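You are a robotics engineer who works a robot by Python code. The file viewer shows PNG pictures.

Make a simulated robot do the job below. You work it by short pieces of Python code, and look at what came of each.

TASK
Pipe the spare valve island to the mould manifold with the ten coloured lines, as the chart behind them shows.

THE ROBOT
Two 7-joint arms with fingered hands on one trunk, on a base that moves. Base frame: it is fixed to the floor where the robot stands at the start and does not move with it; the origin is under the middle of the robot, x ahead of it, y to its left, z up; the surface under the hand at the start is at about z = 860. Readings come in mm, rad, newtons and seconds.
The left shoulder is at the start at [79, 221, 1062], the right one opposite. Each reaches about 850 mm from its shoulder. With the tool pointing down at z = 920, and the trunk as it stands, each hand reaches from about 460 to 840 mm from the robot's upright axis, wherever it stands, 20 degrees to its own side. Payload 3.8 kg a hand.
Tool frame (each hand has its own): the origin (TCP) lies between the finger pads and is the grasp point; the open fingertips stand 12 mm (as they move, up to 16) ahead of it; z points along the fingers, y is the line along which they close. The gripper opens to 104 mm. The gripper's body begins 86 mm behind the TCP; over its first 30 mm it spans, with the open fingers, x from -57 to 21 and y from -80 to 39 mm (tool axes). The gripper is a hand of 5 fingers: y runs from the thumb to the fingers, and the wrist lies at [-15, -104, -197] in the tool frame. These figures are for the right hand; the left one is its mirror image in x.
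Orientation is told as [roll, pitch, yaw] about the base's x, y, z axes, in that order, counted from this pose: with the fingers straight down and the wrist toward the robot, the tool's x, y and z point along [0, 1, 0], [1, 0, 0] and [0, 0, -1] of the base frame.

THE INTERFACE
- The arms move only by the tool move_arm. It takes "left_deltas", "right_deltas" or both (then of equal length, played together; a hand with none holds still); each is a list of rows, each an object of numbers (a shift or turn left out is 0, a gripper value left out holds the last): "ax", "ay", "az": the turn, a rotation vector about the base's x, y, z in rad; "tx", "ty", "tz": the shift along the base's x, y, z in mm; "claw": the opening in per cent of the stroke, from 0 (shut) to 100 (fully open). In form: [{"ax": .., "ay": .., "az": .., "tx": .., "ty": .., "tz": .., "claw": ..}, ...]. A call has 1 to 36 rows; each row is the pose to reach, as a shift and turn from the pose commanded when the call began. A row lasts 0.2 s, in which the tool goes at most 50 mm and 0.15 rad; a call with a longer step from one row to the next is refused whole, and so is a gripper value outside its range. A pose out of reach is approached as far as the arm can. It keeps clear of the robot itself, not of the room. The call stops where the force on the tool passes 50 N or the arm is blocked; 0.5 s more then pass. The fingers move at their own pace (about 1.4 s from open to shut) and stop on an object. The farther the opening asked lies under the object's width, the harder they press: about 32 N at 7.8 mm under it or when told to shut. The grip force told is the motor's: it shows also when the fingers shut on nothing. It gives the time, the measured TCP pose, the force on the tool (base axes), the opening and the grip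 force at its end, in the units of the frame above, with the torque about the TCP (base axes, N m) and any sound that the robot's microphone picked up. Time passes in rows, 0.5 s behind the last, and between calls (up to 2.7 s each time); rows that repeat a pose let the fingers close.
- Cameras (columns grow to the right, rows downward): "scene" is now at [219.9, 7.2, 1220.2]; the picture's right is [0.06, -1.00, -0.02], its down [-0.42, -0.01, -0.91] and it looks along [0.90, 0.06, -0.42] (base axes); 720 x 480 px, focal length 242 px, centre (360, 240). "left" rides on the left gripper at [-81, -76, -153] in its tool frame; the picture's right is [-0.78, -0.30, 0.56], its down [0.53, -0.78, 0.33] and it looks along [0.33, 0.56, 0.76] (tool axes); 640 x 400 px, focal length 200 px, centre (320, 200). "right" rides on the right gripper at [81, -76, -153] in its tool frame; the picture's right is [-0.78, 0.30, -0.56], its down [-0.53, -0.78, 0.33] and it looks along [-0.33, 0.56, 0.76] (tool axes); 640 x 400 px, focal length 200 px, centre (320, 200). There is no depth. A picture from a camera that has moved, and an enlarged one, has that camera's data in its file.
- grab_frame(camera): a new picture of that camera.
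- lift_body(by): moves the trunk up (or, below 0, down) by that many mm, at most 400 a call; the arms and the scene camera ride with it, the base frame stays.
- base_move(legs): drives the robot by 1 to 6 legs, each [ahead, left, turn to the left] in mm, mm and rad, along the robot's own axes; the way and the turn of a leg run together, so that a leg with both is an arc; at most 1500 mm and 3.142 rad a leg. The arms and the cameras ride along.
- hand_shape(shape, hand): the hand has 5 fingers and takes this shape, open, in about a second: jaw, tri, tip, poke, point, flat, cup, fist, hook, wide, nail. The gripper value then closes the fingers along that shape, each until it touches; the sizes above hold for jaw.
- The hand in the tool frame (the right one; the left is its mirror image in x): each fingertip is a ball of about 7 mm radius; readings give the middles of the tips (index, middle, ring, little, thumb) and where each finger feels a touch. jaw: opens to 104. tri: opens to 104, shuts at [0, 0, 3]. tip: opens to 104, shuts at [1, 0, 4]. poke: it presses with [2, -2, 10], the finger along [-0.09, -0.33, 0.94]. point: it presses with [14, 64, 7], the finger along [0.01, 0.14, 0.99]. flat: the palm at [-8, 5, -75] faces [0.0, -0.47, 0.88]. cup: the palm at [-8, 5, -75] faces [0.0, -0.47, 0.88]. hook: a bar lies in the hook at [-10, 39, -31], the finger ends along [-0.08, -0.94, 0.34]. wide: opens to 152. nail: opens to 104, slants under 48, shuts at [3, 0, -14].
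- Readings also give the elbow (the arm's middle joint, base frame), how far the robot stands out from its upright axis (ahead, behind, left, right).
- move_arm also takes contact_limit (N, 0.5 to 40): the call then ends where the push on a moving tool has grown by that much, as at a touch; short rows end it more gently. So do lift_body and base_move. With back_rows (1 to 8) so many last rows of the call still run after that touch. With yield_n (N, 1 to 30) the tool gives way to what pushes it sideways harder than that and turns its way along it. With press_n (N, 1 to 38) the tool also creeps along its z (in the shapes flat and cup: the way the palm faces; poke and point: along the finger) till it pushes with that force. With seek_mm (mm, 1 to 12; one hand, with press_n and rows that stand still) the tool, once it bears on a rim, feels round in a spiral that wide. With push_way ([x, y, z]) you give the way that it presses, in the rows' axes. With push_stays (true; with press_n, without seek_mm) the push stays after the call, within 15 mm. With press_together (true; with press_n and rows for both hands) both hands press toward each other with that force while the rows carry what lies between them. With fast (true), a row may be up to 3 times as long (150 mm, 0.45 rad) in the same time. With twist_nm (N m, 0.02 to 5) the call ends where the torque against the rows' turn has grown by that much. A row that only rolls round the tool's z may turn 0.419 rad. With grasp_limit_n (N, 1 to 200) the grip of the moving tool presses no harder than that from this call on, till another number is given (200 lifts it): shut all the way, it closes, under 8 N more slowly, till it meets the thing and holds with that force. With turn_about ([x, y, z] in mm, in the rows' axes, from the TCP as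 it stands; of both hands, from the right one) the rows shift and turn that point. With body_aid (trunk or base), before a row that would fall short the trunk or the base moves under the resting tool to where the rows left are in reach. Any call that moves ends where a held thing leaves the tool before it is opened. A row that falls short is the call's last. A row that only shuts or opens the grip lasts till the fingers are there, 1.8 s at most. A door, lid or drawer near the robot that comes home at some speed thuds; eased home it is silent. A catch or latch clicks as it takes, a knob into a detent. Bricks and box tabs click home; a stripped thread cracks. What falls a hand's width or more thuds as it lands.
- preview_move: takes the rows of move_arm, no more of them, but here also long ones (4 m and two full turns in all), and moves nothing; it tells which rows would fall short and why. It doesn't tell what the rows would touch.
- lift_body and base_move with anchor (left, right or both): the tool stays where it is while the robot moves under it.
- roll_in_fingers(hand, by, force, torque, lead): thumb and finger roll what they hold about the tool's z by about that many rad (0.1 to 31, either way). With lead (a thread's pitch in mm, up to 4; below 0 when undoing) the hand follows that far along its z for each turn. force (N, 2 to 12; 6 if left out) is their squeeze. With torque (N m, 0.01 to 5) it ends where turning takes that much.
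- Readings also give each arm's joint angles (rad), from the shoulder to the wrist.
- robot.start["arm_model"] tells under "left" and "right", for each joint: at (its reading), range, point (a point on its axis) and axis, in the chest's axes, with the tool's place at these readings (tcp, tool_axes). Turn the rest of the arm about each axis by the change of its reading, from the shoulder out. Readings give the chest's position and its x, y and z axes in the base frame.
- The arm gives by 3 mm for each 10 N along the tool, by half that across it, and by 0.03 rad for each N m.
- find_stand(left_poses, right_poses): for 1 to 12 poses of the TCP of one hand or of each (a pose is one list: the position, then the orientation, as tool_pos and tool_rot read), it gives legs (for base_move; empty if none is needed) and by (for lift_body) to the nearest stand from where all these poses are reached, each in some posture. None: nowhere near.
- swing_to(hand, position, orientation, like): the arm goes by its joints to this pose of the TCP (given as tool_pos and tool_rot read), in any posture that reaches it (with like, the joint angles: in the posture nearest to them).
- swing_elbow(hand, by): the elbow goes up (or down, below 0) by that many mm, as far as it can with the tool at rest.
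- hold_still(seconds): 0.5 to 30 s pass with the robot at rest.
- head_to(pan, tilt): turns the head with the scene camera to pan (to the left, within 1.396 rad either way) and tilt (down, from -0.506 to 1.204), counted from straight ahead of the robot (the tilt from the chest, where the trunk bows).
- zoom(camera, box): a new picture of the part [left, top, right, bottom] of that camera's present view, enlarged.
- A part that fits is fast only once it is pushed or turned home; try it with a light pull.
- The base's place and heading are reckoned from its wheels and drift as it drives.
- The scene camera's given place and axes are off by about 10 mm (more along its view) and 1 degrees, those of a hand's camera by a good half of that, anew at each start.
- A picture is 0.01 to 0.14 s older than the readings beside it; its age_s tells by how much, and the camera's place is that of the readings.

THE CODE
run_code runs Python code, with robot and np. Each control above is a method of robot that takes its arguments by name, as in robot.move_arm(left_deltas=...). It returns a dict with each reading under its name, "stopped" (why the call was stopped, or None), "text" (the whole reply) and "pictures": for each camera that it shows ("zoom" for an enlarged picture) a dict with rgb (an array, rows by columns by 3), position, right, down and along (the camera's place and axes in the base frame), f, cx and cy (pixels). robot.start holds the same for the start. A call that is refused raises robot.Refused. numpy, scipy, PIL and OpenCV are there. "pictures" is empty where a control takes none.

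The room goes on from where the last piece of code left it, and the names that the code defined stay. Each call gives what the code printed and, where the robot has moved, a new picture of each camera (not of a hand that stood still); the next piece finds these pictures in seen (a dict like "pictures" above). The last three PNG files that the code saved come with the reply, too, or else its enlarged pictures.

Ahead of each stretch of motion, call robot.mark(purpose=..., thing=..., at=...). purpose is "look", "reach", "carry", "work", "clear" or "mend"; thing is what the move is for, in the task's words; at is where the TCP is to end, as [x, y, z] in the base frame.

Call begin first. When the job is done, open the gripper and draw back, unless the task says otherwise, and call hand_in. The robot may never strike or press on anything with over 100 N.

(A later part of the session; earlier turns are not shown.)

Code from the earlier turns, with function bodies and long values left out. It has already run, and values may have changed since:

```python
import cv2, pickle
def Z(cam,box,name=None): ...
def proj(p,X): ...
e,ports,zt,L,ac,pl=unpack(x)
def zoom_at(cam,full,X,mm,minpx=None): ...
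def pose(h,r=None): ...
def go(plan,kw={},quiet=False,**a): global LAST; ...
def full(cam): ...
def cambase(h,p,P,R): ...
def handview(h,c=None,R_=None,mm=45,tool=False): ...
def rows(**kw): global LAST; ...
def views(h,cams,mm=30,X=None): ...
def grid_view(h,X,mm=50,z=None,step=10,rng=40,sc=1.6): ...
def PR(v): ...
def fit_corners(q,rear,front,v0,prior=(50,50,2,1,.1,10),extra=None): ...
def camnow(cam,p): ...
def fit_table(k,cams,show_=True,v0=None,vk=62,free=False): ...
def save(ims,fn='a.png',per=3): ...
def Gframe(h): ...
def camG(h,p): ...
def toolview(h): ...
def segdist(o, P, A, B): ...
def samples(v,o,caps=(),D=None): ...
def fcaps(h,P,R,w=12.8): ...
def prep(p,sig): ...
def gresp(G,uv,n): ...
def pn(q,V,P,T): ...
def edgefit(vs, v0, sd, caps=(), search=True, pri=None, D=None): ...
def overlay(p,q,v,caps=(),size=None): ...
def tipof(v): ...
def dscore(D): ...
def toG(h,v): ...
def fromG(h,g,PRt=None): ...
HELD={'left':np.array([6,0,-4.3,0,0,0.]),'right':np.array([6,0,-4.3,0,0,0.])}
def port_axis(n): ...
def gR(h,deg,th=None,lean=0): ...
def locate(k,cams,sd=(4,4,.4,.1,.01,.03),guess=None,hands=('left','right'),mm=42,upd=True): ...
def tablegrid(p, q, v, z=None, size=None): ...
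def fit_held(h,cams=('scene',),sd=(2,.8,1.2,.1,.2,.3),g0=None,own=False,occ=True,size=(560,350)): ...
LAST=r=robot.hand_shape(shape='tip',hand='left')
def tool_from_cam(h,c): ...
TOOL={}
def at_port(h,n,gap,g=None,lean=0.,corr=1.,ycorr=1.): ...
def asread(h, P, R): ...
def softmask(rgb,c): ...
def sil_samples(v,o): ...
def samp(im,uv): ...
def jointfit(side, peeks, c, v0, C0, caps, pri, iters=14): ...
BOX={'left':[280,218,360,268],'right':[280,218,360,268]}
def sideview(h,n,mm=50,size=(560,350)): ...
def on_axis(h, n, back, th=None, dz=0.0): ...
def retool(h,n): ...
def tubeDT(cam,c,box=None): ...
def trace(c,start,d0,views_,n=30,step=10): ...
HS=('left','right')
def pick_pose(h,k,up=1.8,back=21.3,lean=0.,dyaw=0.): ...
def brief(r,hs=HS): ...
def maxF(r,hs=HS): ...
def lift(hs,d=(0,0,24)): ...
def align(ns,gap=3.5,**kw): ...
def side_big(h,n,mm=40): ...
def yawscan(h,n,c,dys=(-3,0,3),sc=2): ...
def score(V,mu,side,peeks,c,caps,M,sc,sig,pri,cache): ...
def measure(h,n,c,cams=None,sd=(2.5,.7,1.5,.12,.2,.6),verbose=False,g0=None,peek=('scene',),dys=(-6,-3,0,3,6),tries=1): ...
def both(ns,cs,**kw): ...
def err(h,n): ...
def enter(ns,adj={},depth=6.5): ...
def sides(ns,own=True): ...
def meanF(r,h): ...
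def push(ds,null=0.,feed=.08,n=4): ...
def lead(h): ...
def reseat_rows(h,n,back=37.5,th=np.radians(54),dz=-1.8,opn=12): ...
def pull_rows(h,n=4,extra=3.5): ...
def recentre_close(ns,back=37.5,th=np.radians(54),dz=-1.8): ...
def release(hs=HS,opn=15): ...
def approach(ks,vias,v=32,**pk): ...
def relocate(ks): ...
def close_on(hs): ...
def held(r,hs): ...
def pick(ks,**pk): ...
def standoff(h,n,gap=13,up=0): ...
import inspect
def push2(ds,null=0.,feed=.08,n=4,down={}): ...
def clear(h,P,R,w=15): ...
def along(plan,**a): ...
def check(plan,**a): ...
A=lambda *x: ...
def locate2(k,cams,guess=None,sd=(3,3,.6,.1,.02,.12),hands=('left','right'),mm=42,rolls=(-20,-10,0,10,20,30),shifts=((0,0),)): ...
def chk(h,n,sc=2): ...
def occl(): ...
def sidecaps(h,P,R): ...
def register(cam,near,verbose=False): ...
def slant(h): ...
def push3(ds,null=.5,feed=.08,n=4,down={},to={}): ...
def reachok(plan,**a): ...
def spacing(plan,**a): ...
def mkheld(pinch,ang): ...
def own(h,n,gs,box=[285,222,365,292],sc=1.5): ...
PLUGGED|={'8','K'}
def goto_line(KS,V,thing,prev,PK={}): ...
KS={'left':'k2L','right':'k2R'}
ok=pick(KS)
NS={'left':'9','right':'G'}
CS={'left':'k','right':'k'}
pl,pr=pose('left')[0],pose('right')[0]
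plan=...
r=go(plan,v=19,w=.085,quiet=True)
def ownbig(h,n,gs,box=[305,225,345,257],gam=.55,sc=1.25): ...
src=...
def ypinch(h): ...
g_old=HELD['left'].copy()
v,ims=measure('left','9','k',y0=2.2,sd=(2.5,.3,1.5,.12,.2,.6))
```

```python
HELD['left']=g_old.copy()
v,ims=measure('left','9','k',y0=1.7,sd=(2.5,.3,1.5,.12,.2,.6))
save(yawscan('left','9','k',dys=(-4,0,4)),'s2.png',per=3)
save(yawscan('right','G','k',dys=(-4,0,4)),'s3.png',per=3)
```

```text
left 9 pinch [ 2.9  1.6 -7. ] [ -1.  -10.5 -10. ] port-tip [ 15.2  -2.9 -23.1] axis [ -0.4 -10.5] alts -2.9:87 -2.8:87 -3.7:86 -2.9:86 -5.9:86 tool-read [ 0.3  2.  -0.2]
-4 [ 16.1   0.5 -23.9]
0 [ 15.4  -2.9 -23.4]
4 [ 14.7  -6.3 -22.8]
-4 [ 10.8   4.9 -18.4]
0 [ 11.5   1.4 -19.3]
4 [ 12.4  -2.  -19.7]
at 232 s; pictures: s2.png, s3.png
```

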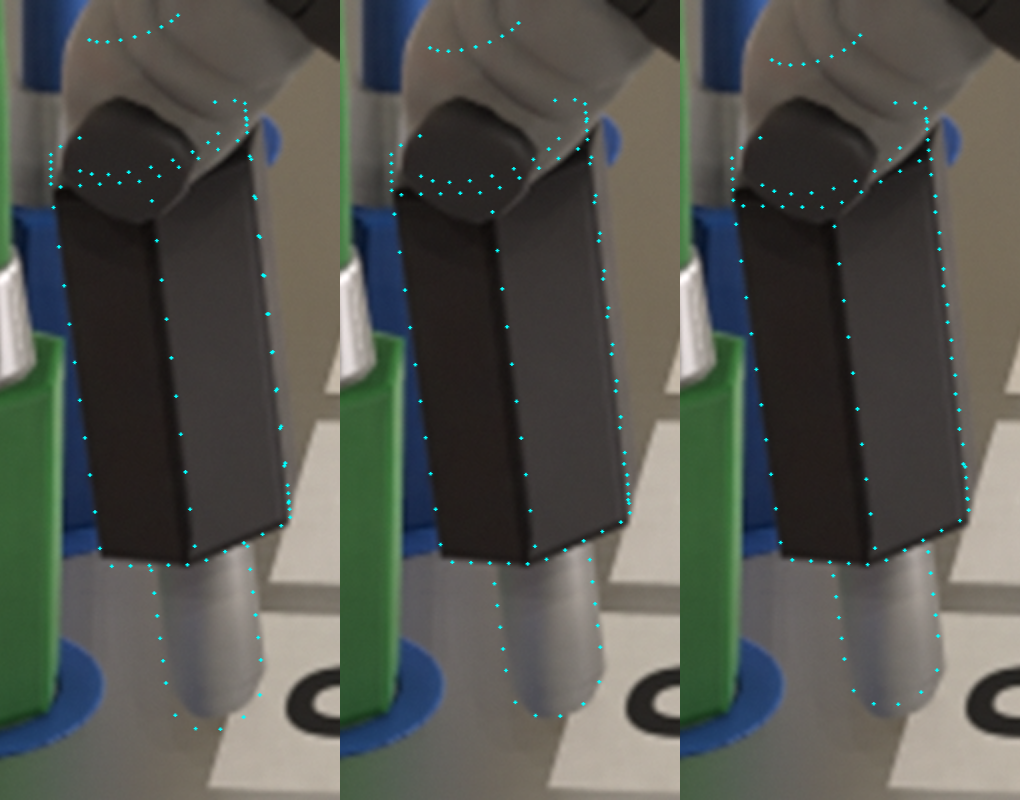

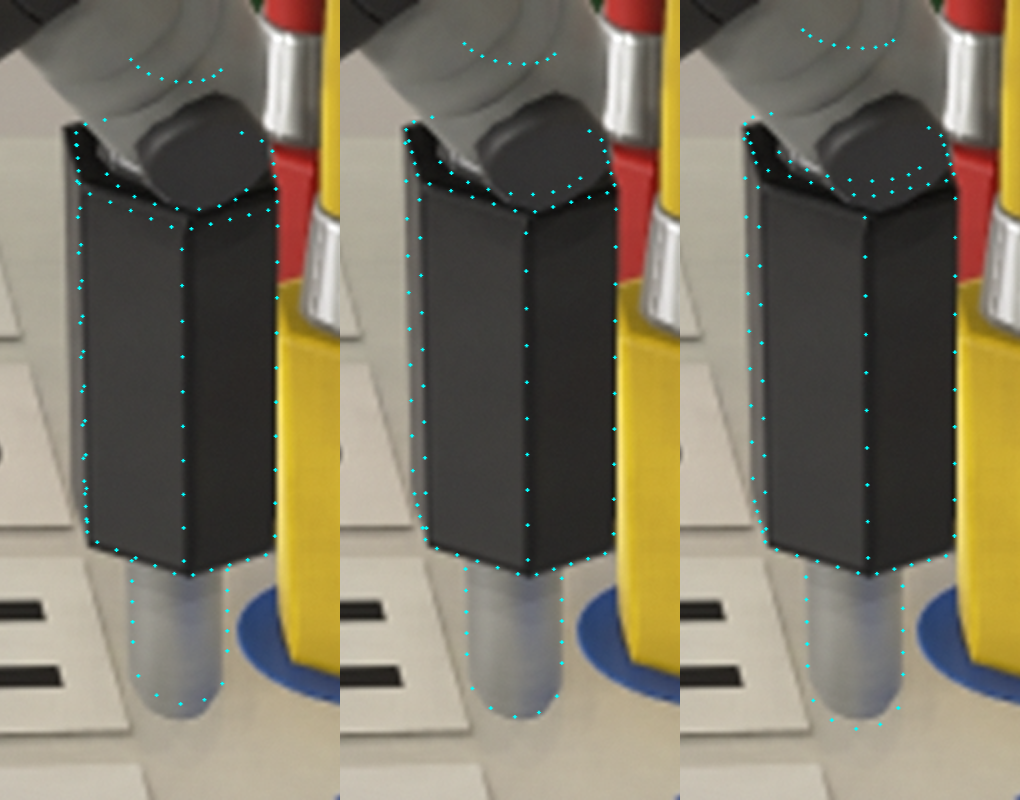

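```python
HELD['left']=mkheld([2.8,1.6,-6.35],[-.5,-10,-4])
align(NS)
for h in NS: retool(h,NS[h]); print(h,err(h,NS[h]).round(1),(TOOL[h][0]-pose(h)[0]).round(1),ypinch(h))
save([chk('left','9'),chk('right','G')],'s3.png',per=2)
save([own('left','9',[HELD['left']],box=[275,222,355,292],sc=1.1),own('right','G',[HELD['right']],sc=1.1)],per=2)
```

```text
t 232.9 
  left [822.5, 109.5, 916.1] F [-0.3, 0.2, 0.3] w 0.0 gf 4.9 touch [[-1.3, 1.0, 5.8], [-0.9, -6.0, 6.1]] q4 1.063 elz 1095.5
  right [821.4, -204.6, 915.1] F [-0.2, -0.2, 0.3] w 0.0 gf 4.5 touch [[0.1, 3.1, 6.6], [0.1, -3.5, 6.6]] q4 1.082 elz 1066.4
left [ 3.8  1.4 -0.4] [-0.8 -0.3  1.3] 1.7
right [4.2 1.2 0.3] [ 0.5 -0.2  1.1] 0.06666666666666668
px/mm 14.163138182878228
px/mm 13.884302221737727
  reg left [('8', 10, -0.3, 0.2), ('10', 16, -0.0, 0.5), ('7', 38, -0.1, 0.4), ('6', 12, -0.2, 0.3), ('A', 27, -0.3, 0.3), ('B', 60, 0.1, 0.3), ('C', 29, 0.2, 0.5), ('E', 23, 0.0, 0.3)] [-1.01  0.06  1.56  0.71 -0.83 -1.63  0.07 -0.05  0.07]
(0, 255, 255) port-tip [ 3.85  1.36 -0.38]
  reg right [('F', 26, -0.1, 0.3), ('J', 9, -0.3, 0.2), ('K', 41, 0.1, 0.4), ('B', 19, -0.2, 0.4), ('A', 48, -0.3, 0.5), ('10', 20, 0.2, 0.5), ('9', 25, 0.5, 0.9)] [-0.27 -0.28  1.3   0.54 -0.82  1.28  0.04  0.12  0.05]
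(0, 255, 255) port-tip [4.24 1.22 0.31]
at 233 s; pictures: scene, right, left, s3.png, a.png
```

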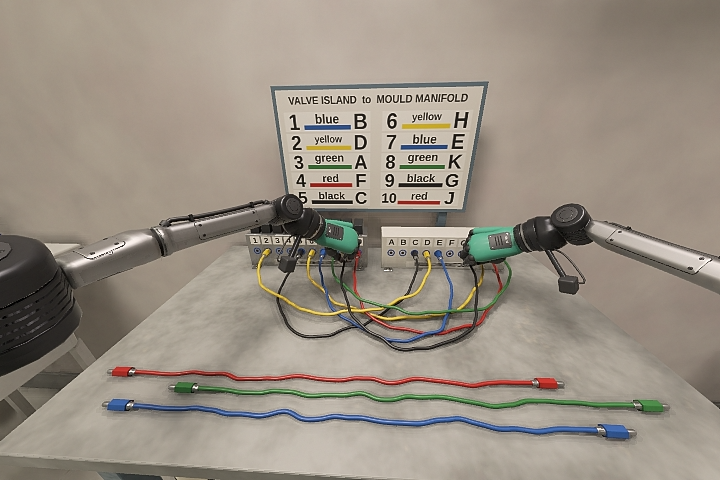

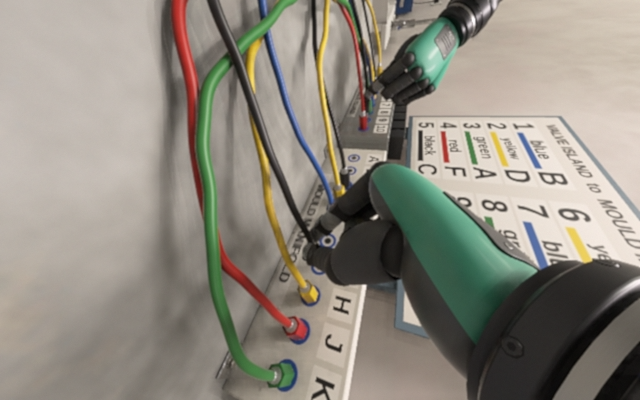

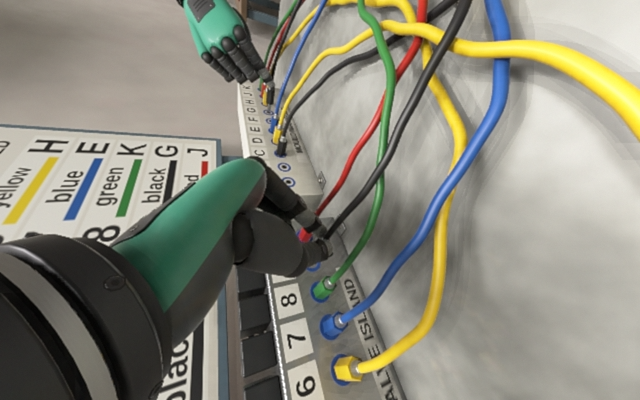

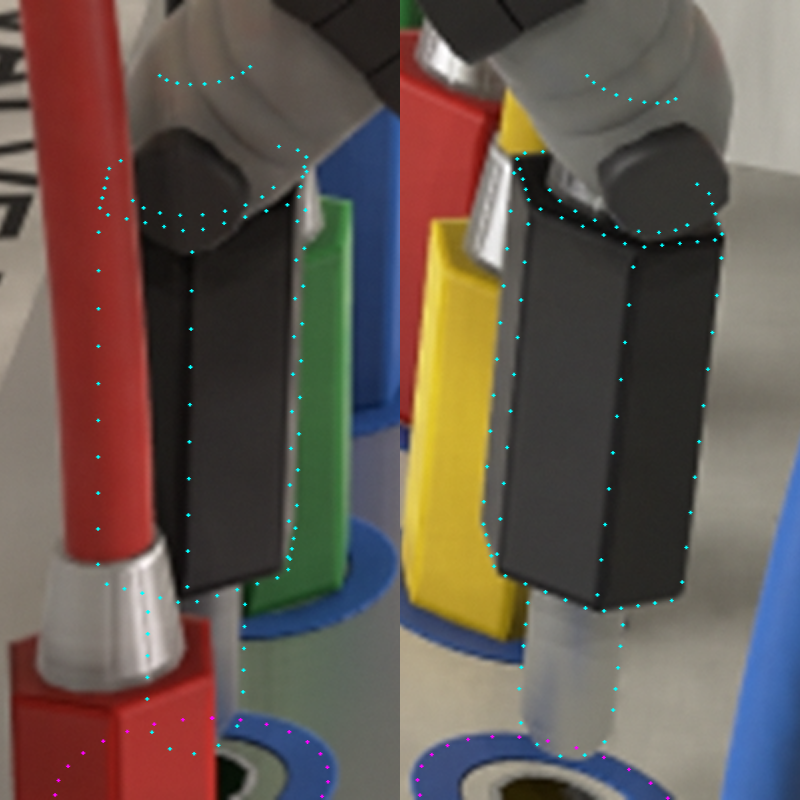

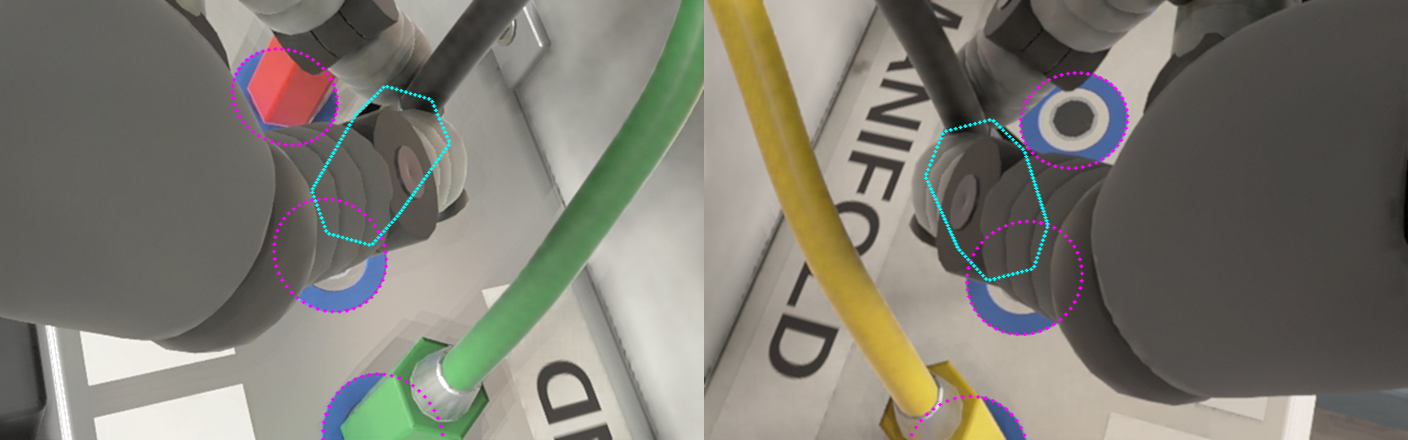

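```python
robot.mark(purpose='work',thing='second black line, push into ports 9 and G',at=[float(x) for x in pose('left')[0]+[20,0,0]])
enter(NS,adj={'left':A(0,-.3,0),'right':A(0,-.2,0)})
save(sides(NS),'s2.png',per=4)
```

```text
t 234.8 
  left [830.6, 108.9, 916.3] F [-2.5, 0.0, -0.6] w 0.0 gf 9.0 touch [[-1.6, 0.7, 5.7], [-0.4, -6.4, 5.4]] q4 0.981 elz 1091.6
  right [830.7, -204.7, 916.8] F [-2.3, 0.1, -0.2] w 0.0 gf 4.9 touch [[0.2, 1.5, 7.5], [0.1, -5.5, 6.5]] q4 1.007 elz 1065.8
  travel left [ 8.1 -0.6  0.2] gap was 3.8
  travel right [ 9.3 -0.1  1.7] gap was 4.2
at 235 s; pictures: scene, right, left, s2.png
```

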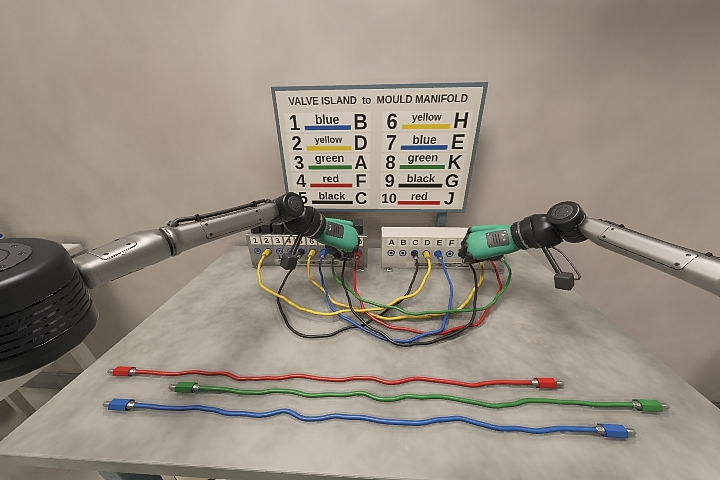

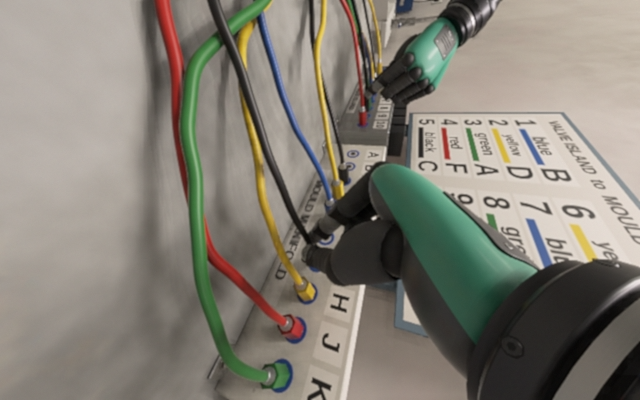

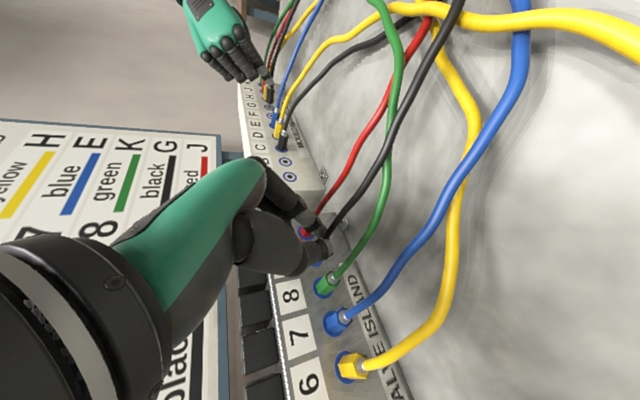

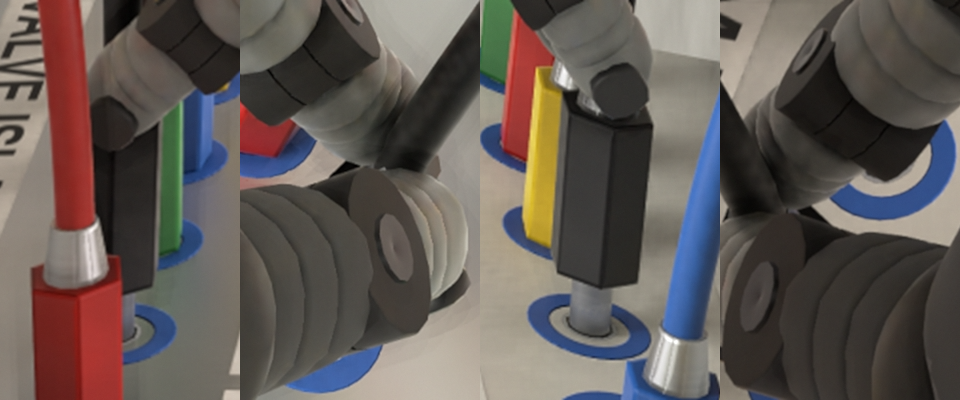

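```python
push3({'left':9,'right':9.5},n=4,to={'left':42})
save(sides(NS),'s2.png',per=4); print([l for l in LAST['text'].split('\n') if 'finger' in l])
```

```text
t 236.6 
  left [836.5, 109.7, 918.4] F [-8.2, -0.04, -0.15] w 0.0 gf 5.1 touch [[-3.4, 0.9, 6.8], [-0.9, -6.7, 7.1]] q4 1.035 elz 1089.5
  right [837.3, -204.3, 917.4] F [-9.82, 0.28, -0.3] w 0.0 gf 4.7 touch [[1.8, 0.5, 5.5], [1.2, -5.0, 6.1]] q4 0.935 elz 1063.0
  slant {'left': np.float64(41.9), 'right': np.float64(44.1)}
['left_fingertips: [[-2.2, 5.6, 4.9], [9.4, -4.2, -54.2], [25.2, -6.2, -60.9], [36.2, -7.2, -67.0], [-1.6, -10.9, 4.0]]', 'right_fingertips: [[1.7, 5.5, 4.7], [-7.8, -3.1, -54.8], [-24.8, -6.3, -61.6], [-37.1, -7.2, -66.6], [0.1, -10.5, 4.7]]']
at 237 s; pictures: scene, right, left, s2.png
```

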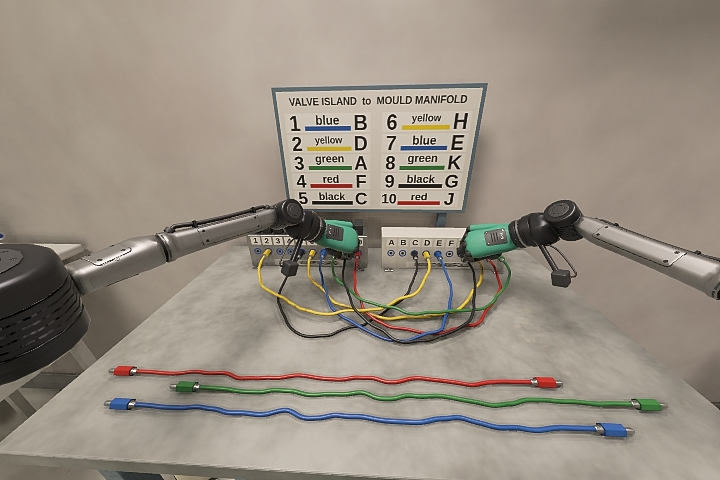

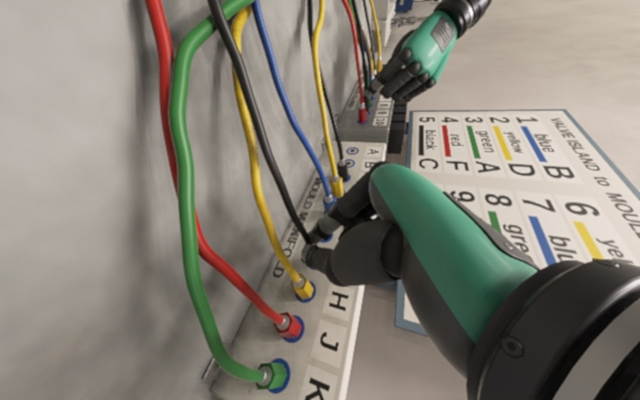

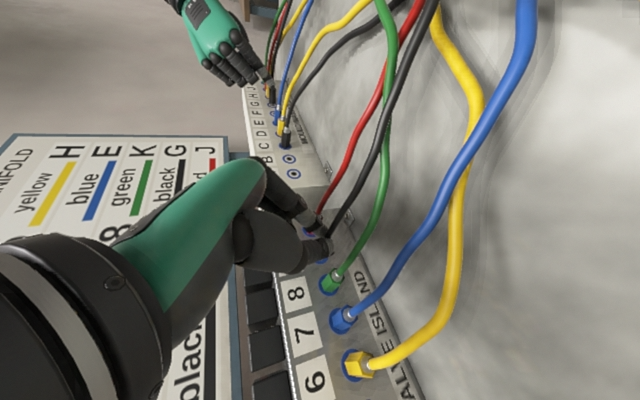

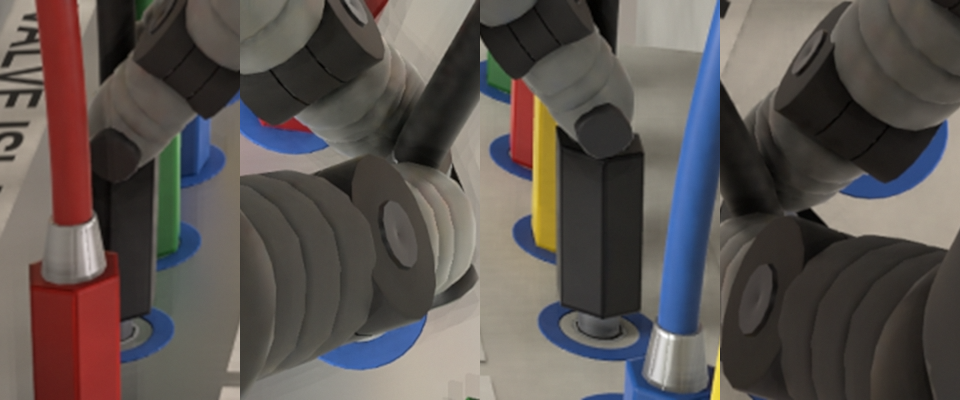

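```python
push3({'left':11.5,'right':10.5},down={'left':.9,'right':.5})
save(sides(NS),'s2.png',per=4)
```

```text
t 238.3  heard: snap, snap
  left [845.3, 111.7, 919.7] F [-11.71, -0.57, 2.46] w 0.0 gf 4.6 touch [[-1.9, 0.6, 7.3], [-4.0, -6.2, 7.9]] q4 0.953 elz 1085.5
  right [845.1, -204.5, 917.3] F [-16.76, 1.68, -0.7] w 0.0 gf 9.7 touch [[2.2, 3.6, 6.9], [1.1, -4.5, 5.5]] q4 0.85 elz 1063.0
  slant {'left': np.float64(41.9), 'right': np.float64(43.9)}
at 238 s; pictures: scene, right, left, s2.png
```

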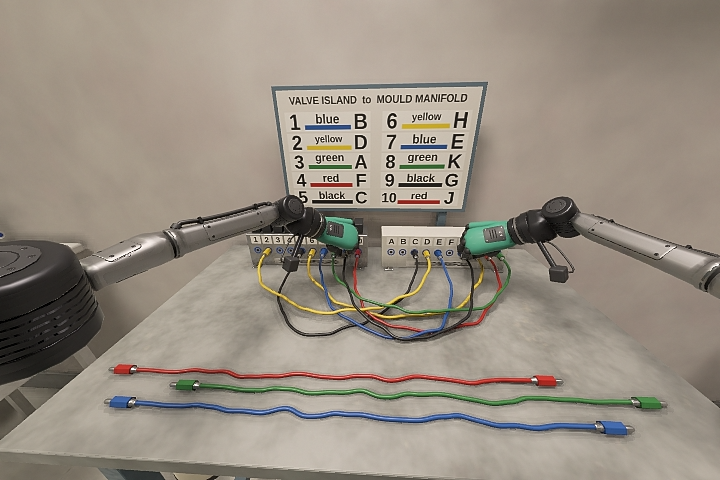

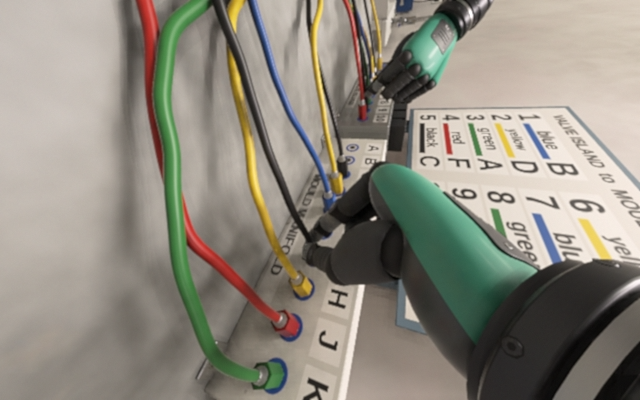

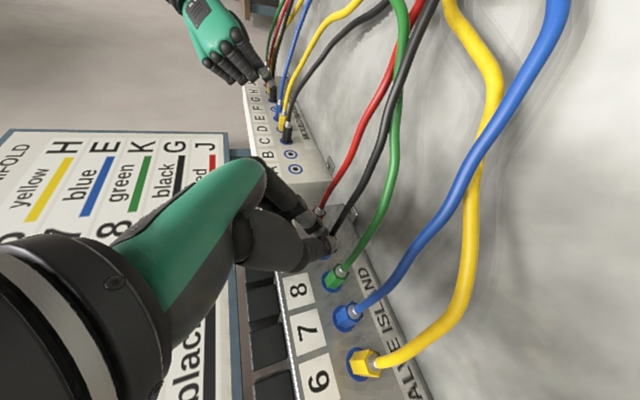

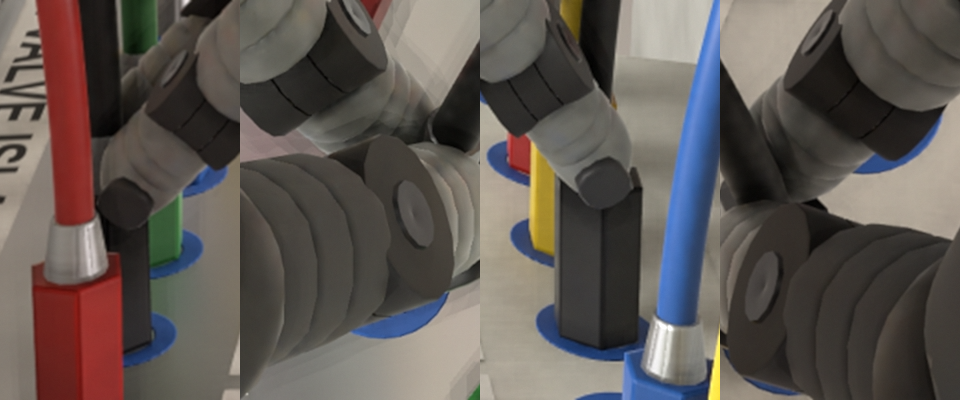

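```python
robot.mark(purpose='work',thing='second black line, light pull check at 9 and G',at=[float(x) for x in pose('left')[0]-[8,0,0]])
r=rows(left_deltas=pull_rows('left',5,5.5),right_deltas=pull_rows('right',5,4)); brief(r)
save(sides(NS),'s2.png',per=4)
save([zoom_at('right',full('right'),ports['9']-[6,0,0],30,minpx=10)['rgb'],zoom_at('left',full('left'),ports['G']-[6,0,0],30,minpx=10)['rgb']],'s3.png',per=2)
ims=[]
for k in ('r2L','r2R'):
    ims+=locate2(k,('scene',),sd=(3,3,.5,.1,.02,.05),rolls=(0,),shifts=((0,0),(2,2),(-2,-2)))[2]
save(ims,per=2)
```

```text
t 239.8 
  left [841.0, 109.5, 919.3] F [0.3, -0.48, 4.79] w 0.0 gf 9.8 touch [] q4 1.037 elz 1092.1
  right [839.7, -204.6, 916.3] F [2.7, 0.72, -0.07] w 0.0 gf 4.9 touch [[-1.4, 4.2, 8.6], [-0.8, -2.9, 8.7]] q4 0.949 elz 1068.4
r2L [524.1 441.9 867.3] [91.7  0.1  0.3] moved [-0.1 -0.2] [(95, 109)] [0.87, 0.86, 0.84]
r2R [ 542.2 -231.5  867.1] [-88.6  -0.2  -1.4] moved [0.1 0.7] [(100, 111)] [0.89, 0.9, 0.89]
at 240 s; pictures: scene, right, left, s2.png, s3.png, a.png
```

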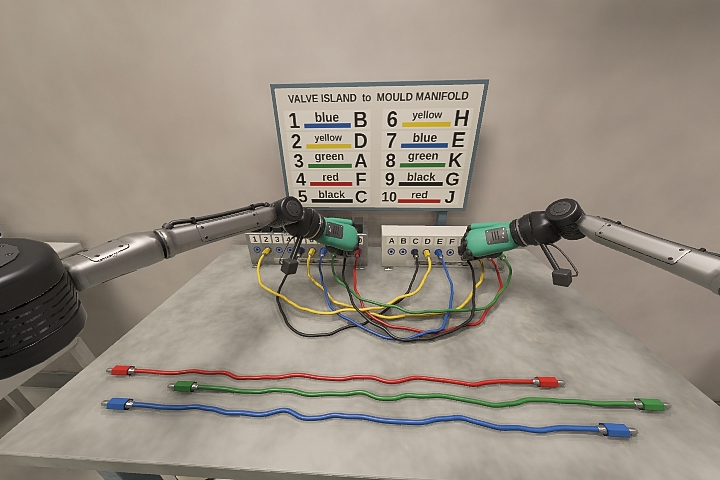

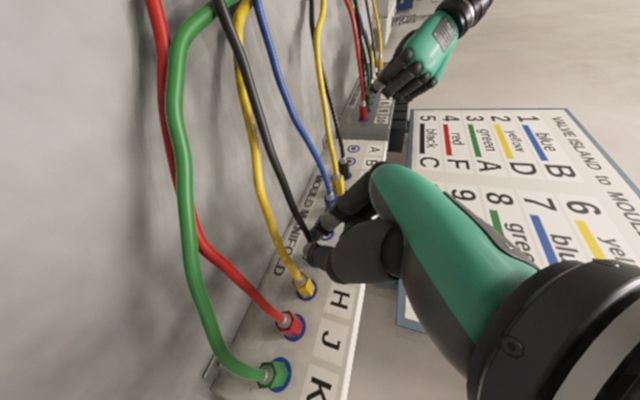

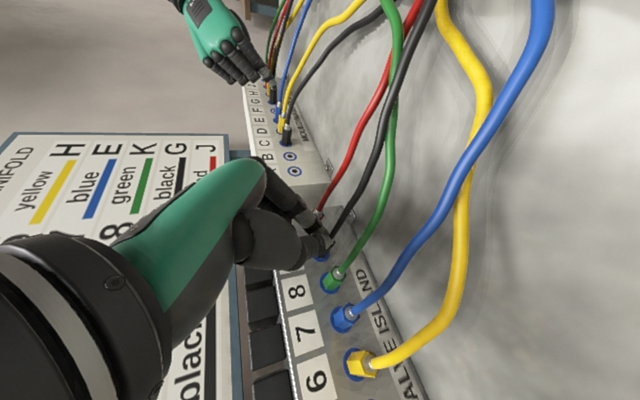

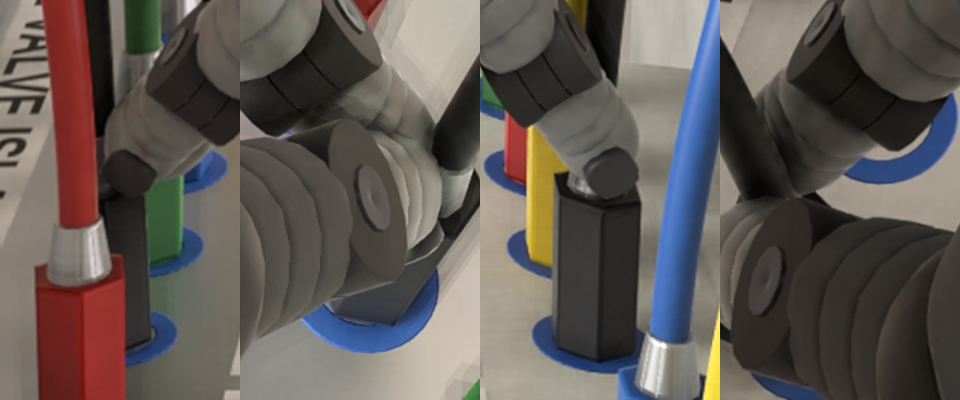

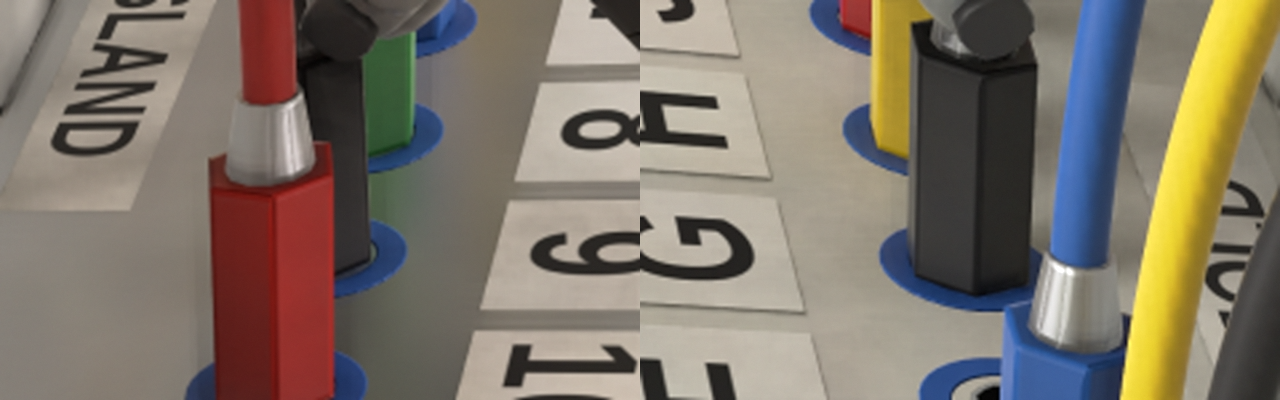

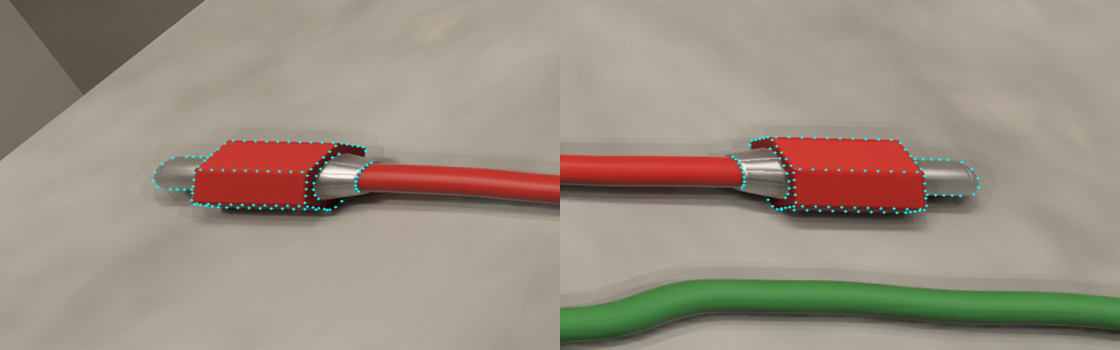

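```python
robot.mark(purpose='mend',thing='black plug in port 9: grip anew after the fingers slid off',at=[float(x) for x in on_axis('left','9',34.,np.radians(45),-.6)[0]])
rr=reseat_rows('left','9',back=34.,th=np.radians(45),dz=-.6,opn=11); print(rr)
r=rows(left_deltas=rr); brief(r,('left',))
save(sides({'left':'9'}),'s2.png',per=4)
save([zoom_at('right',full('right'),ports['9']-[6,0,0],30,minpx=10)['rgb']],'s3.png',per=1)
```

```text
[{'tx': -0.7809246933313041, 'claw': 11.0}, {'tx': -1.115606704759006, 'ty': 0.38652450941587096, 'tz': -1.0634622252214991, 'ax': 0.00017478276515303962, 'ay': -0.018206691158741316, 'az': -0.002361259236747939}, {'tx': -1.115606704759006, 'ty': 0.9663112735396774, 'tz': -5.317311126107495, 'ax': 0.00037141337595020913, 'ay': -0.03868921871232529, 'az': -0.00501767587808937}, {'tx': -1.115606704759006, 'ty': 0.9663112735396774, 'tz': -5.317311126107495, 'ax': 0.000436956912882599, 'ay': -0.045516727896853286, 'az': -0.005903148091869847}]
t 242.4 
  left [839.8, 111.5, 910.2] F [-0.1, -0.1, -1.2] w 11.6 gf 0.1 touch [] q4 1.091 elz 1086.1
at 242 s; pictures: scene, left, s2.png, s3.png
```

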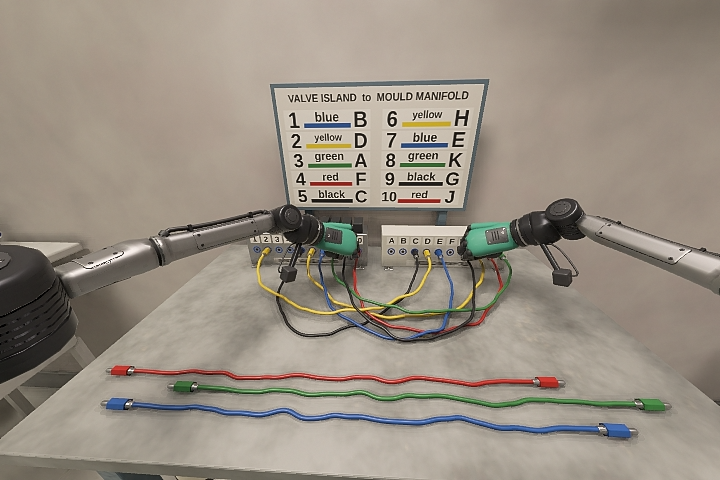

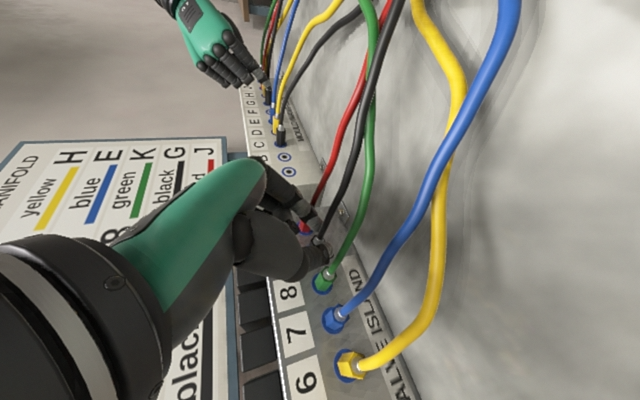

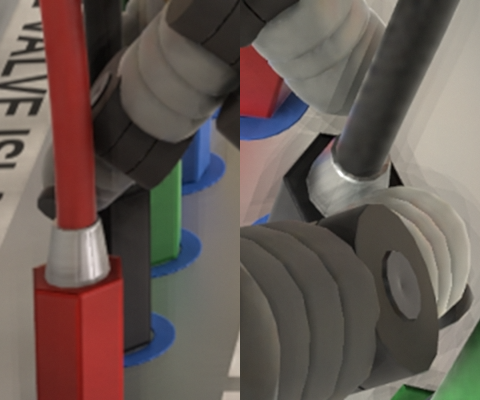

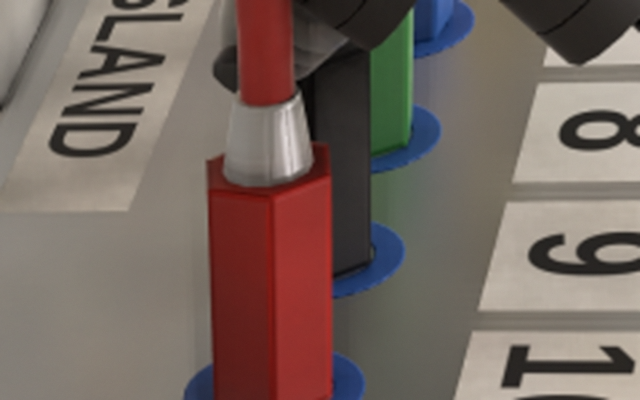

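```python
recentre_close({'left':'9'},back=34.,th=np.radians(45),dz=.4)
save(sides({'left':'9'}),'s2.png',per=4)
```

```text
left over left [-0.1 -0.7  3.5]
t 243.9 
  left [839.2, 109.8, 913.4] F [-2.9, 0.8, 1.7] w 0.1 gf 6.1 touch [[-3.3, 1.3, 6.4], [-2.2, -5.3, 6.4]] q4 1.089 elz 1086.4
at 244 s; pictures: scene, left, s2.png
```

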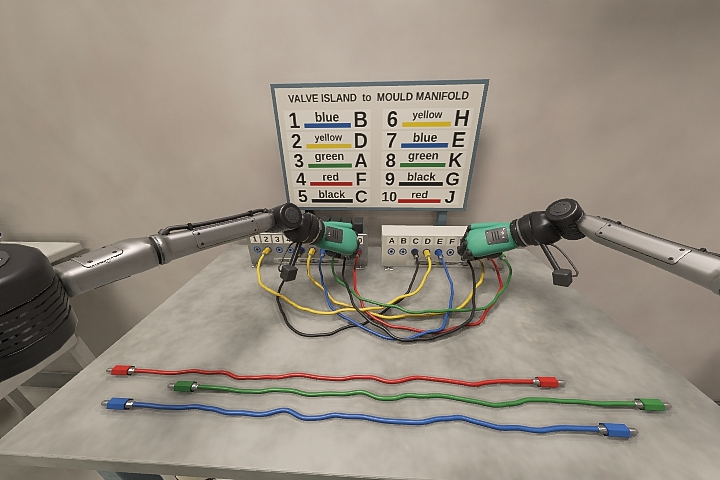

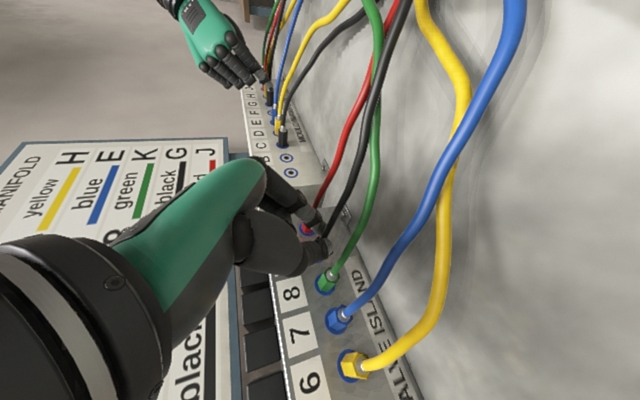

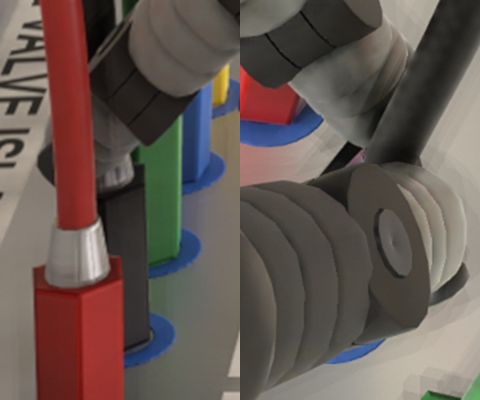

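```python
robot.mark(purpose='work',thing='black plug in port 9: press home and pull lightly',at=[float(x) for x in pose('left')[0]+[3,0,2]])
r=rows(left_deltas=[dict(tx=1.5,ty=.3,tz=1.2),dict(tx=4,ty=.5,tz=1.8),dict(tx=6.5,ty=.7,tz=2),dict(tx=6.5,ty=.7,tz=2),dict(tx=6.5,ty=.7,tz=2)],grasp_limit_n=12); brief(r,('left',))
a=sides({'left':'9'}); b=zoom_at('right',full('right'),ports['9']-[6,0,0],30,minpx=10)['rgb']
r=rows(left_deltas=pull_rows('left',5,4)); brief(r,('left',))
save(a+sides({'left':'9'}),'s2.png',per=4)
save([b,zoom_at('right',full('right'),ports['9']-[6,0,0],30,minpx=10)['rgb']],'s3.png',per=2)
```

```text
t 245.3 
  left [841.0, 110.3, 915.8] F [-11.17, 0.08, 1.52] w 0.1 gf 12.1 touch [[-0.7, 1.7, 4.9], [0.0, -4.6, 5.1]] q4 1.061 elz 1084.7
t 246.7 
  left [837.0, 110.4, 914.8] F [2.93, -0.76, -0.33] w 0.1 gf 5.4 touch [[1.6, 3.9, 7.5], [1.2, -3.9, 7.3]] q4 1.114 elz 1086.9
at 247 s; pictures: scene, s2.png, s3.png
```

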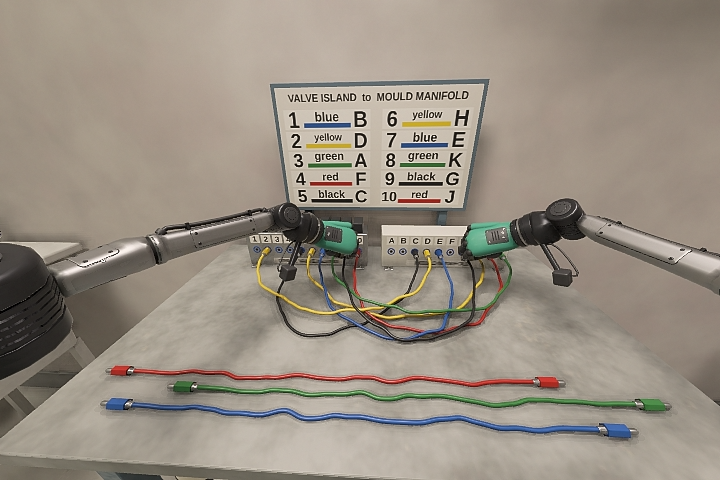

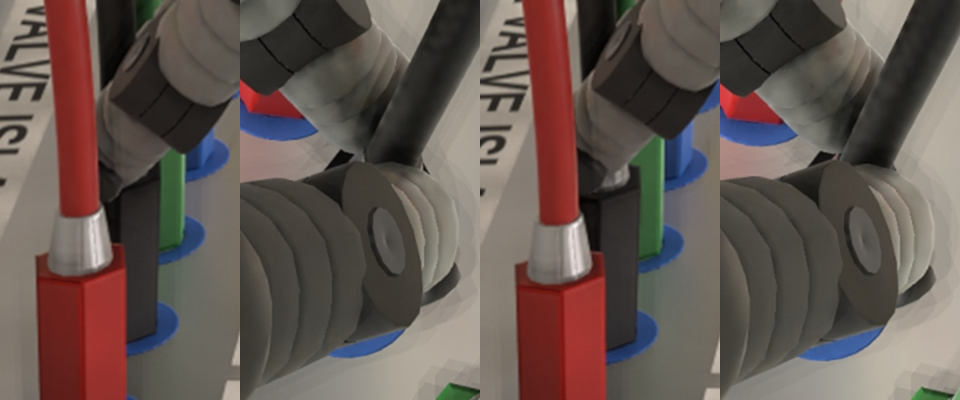

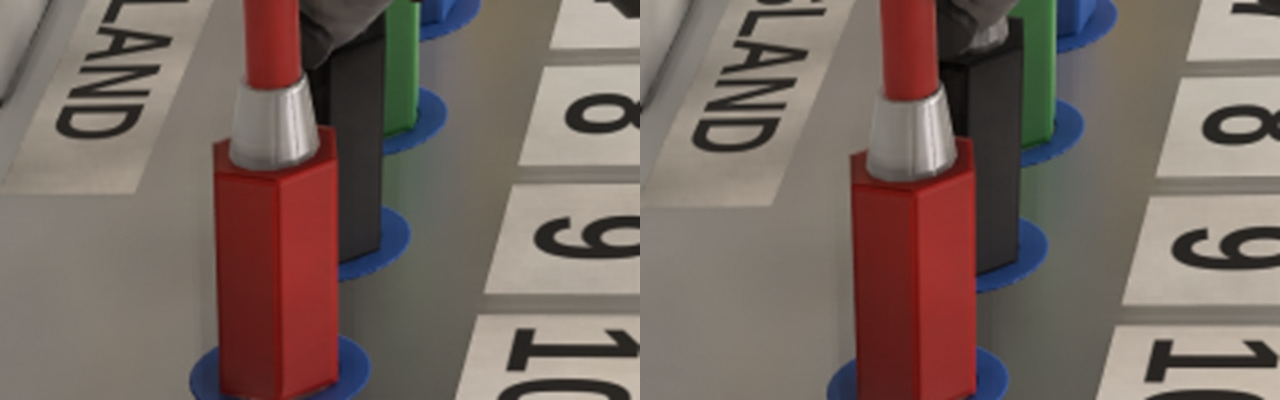

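```python
PLUGGED|={'9','G'}
KS={'left':'r2L','right':'r2R'}
V={'left':[(A(680,280,985),gR('left',45))],'right':[(A(680,-215,982),gR('right',-45))]}
goto_line(KS,V,'second red line, both plugs','black line in 9 and G')
```

```text
every row is in reach
 {'left': (19, 31), 'right': (19, 31)}
t 252.4 
  left [523.5, 417.9, 880.7] F [0.4, -0.1, -0.5] w 15.3 gf 0.1 touch [] q4 2.423 elz 1074.5
  right [540.9, -210.1, 881.0] F [-0.1, -0.5, 0.4] w 15.2 gf 0.1 touch [] q4 2.313 elz 1139.6
r2L [524.2 441.2 866.9] [91.   0.1 -0.3] moved [ 0.1 -0.7] [(60, 66)]
r2R [ 543.4 -231.7  867.2] [-88.5   0.    0.2] moved [ 1.1 -0.2] [(59, 70)]
at 252 s; pictures: scene, right, left, a.png
```

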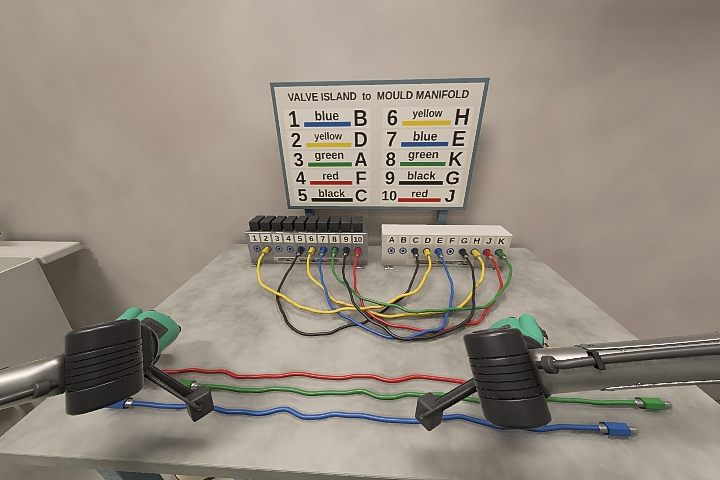

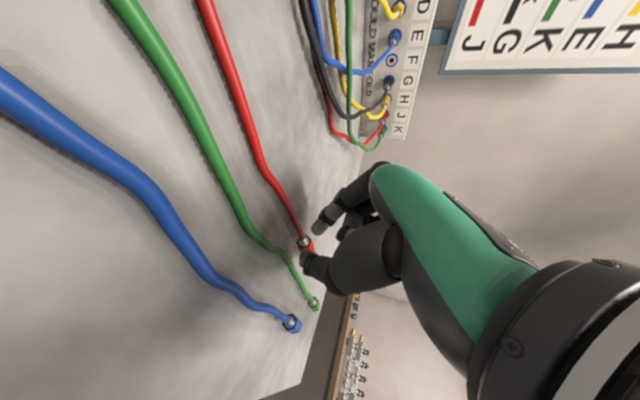

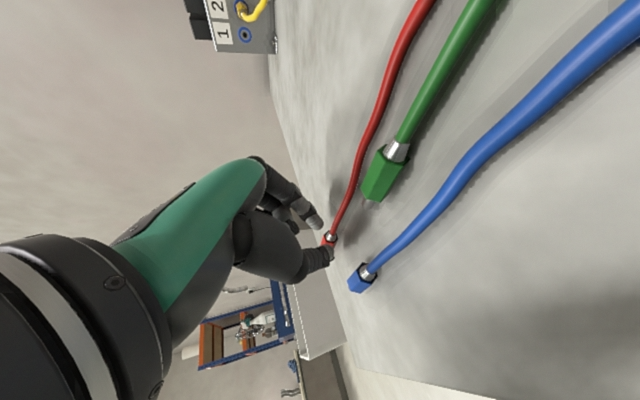

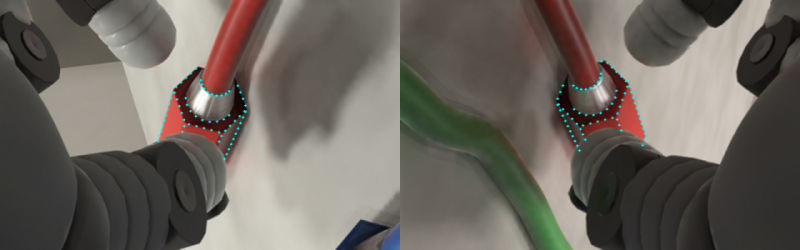

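```python
ok=pick(KS); print(ok)
save([Z(h,BOX[h])['rgb'] for h in HS],per=2)
NS={'left':'4','right':'F'}; CS={'left':'r','right':'r'}
pl,pr=pose('left')[0],pose('right')[0]
plan={'left':[(pl+[2,-3,18],gR('left',90,48)),(A(560,392,960),gR('left',78,54)),(A(615,342,1045),gR('left',56,59)),(A(708,293,1045),gR('left',21,59)),(A(770,274,978),gR('left',3,54)),standoff('left','4',13,16)],
      'right':[(pr+[2,3,18],gR('right',-88,48)),(A(568,-203,960),gR('right',-77,54)),(A(617,-201,1045),gR('right',-56,59)),(A(708,-183,1045),gR('right',-21,59)),(A(770,-173,978),gR('right',-3,54)),standoff('right','F',13,16)]}
spacing(plan,v=19,w=.085); reachok(plan,v=19,w=.085)
```

```text
t 255.6 
  left [525.1, 418.9, 871.4] F [0.38, -0.23, 1.26] w 0.0 gf 5.5 touch [[-1.0, 4.5, 7.2], [0.0, -3.1, 5.3]] q4 2.414 elz 1074.0
  right [542.9, -208.3, 871.1] F [0.41, 0.66, 1.84] w 0.1 gf 10.1 touch [[1.4, 5.6, 7.8], [0.0, -4.3, 5.7]] q4 2.292 elz 1134.2
True
[625, 620, 614, 608, 602, 596, 588, 580, 571, 563, 554, 545, 536, 527, 518, 509, 500, 491, 482, 474, 468, 463, 457, 451, 447, 446, 445, 444, 444] 627.0
every row is in reach
 {'left': (29, 55), 'right': (29, 53)}
at 256 s; pictures: scene, right, left, a.png
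```

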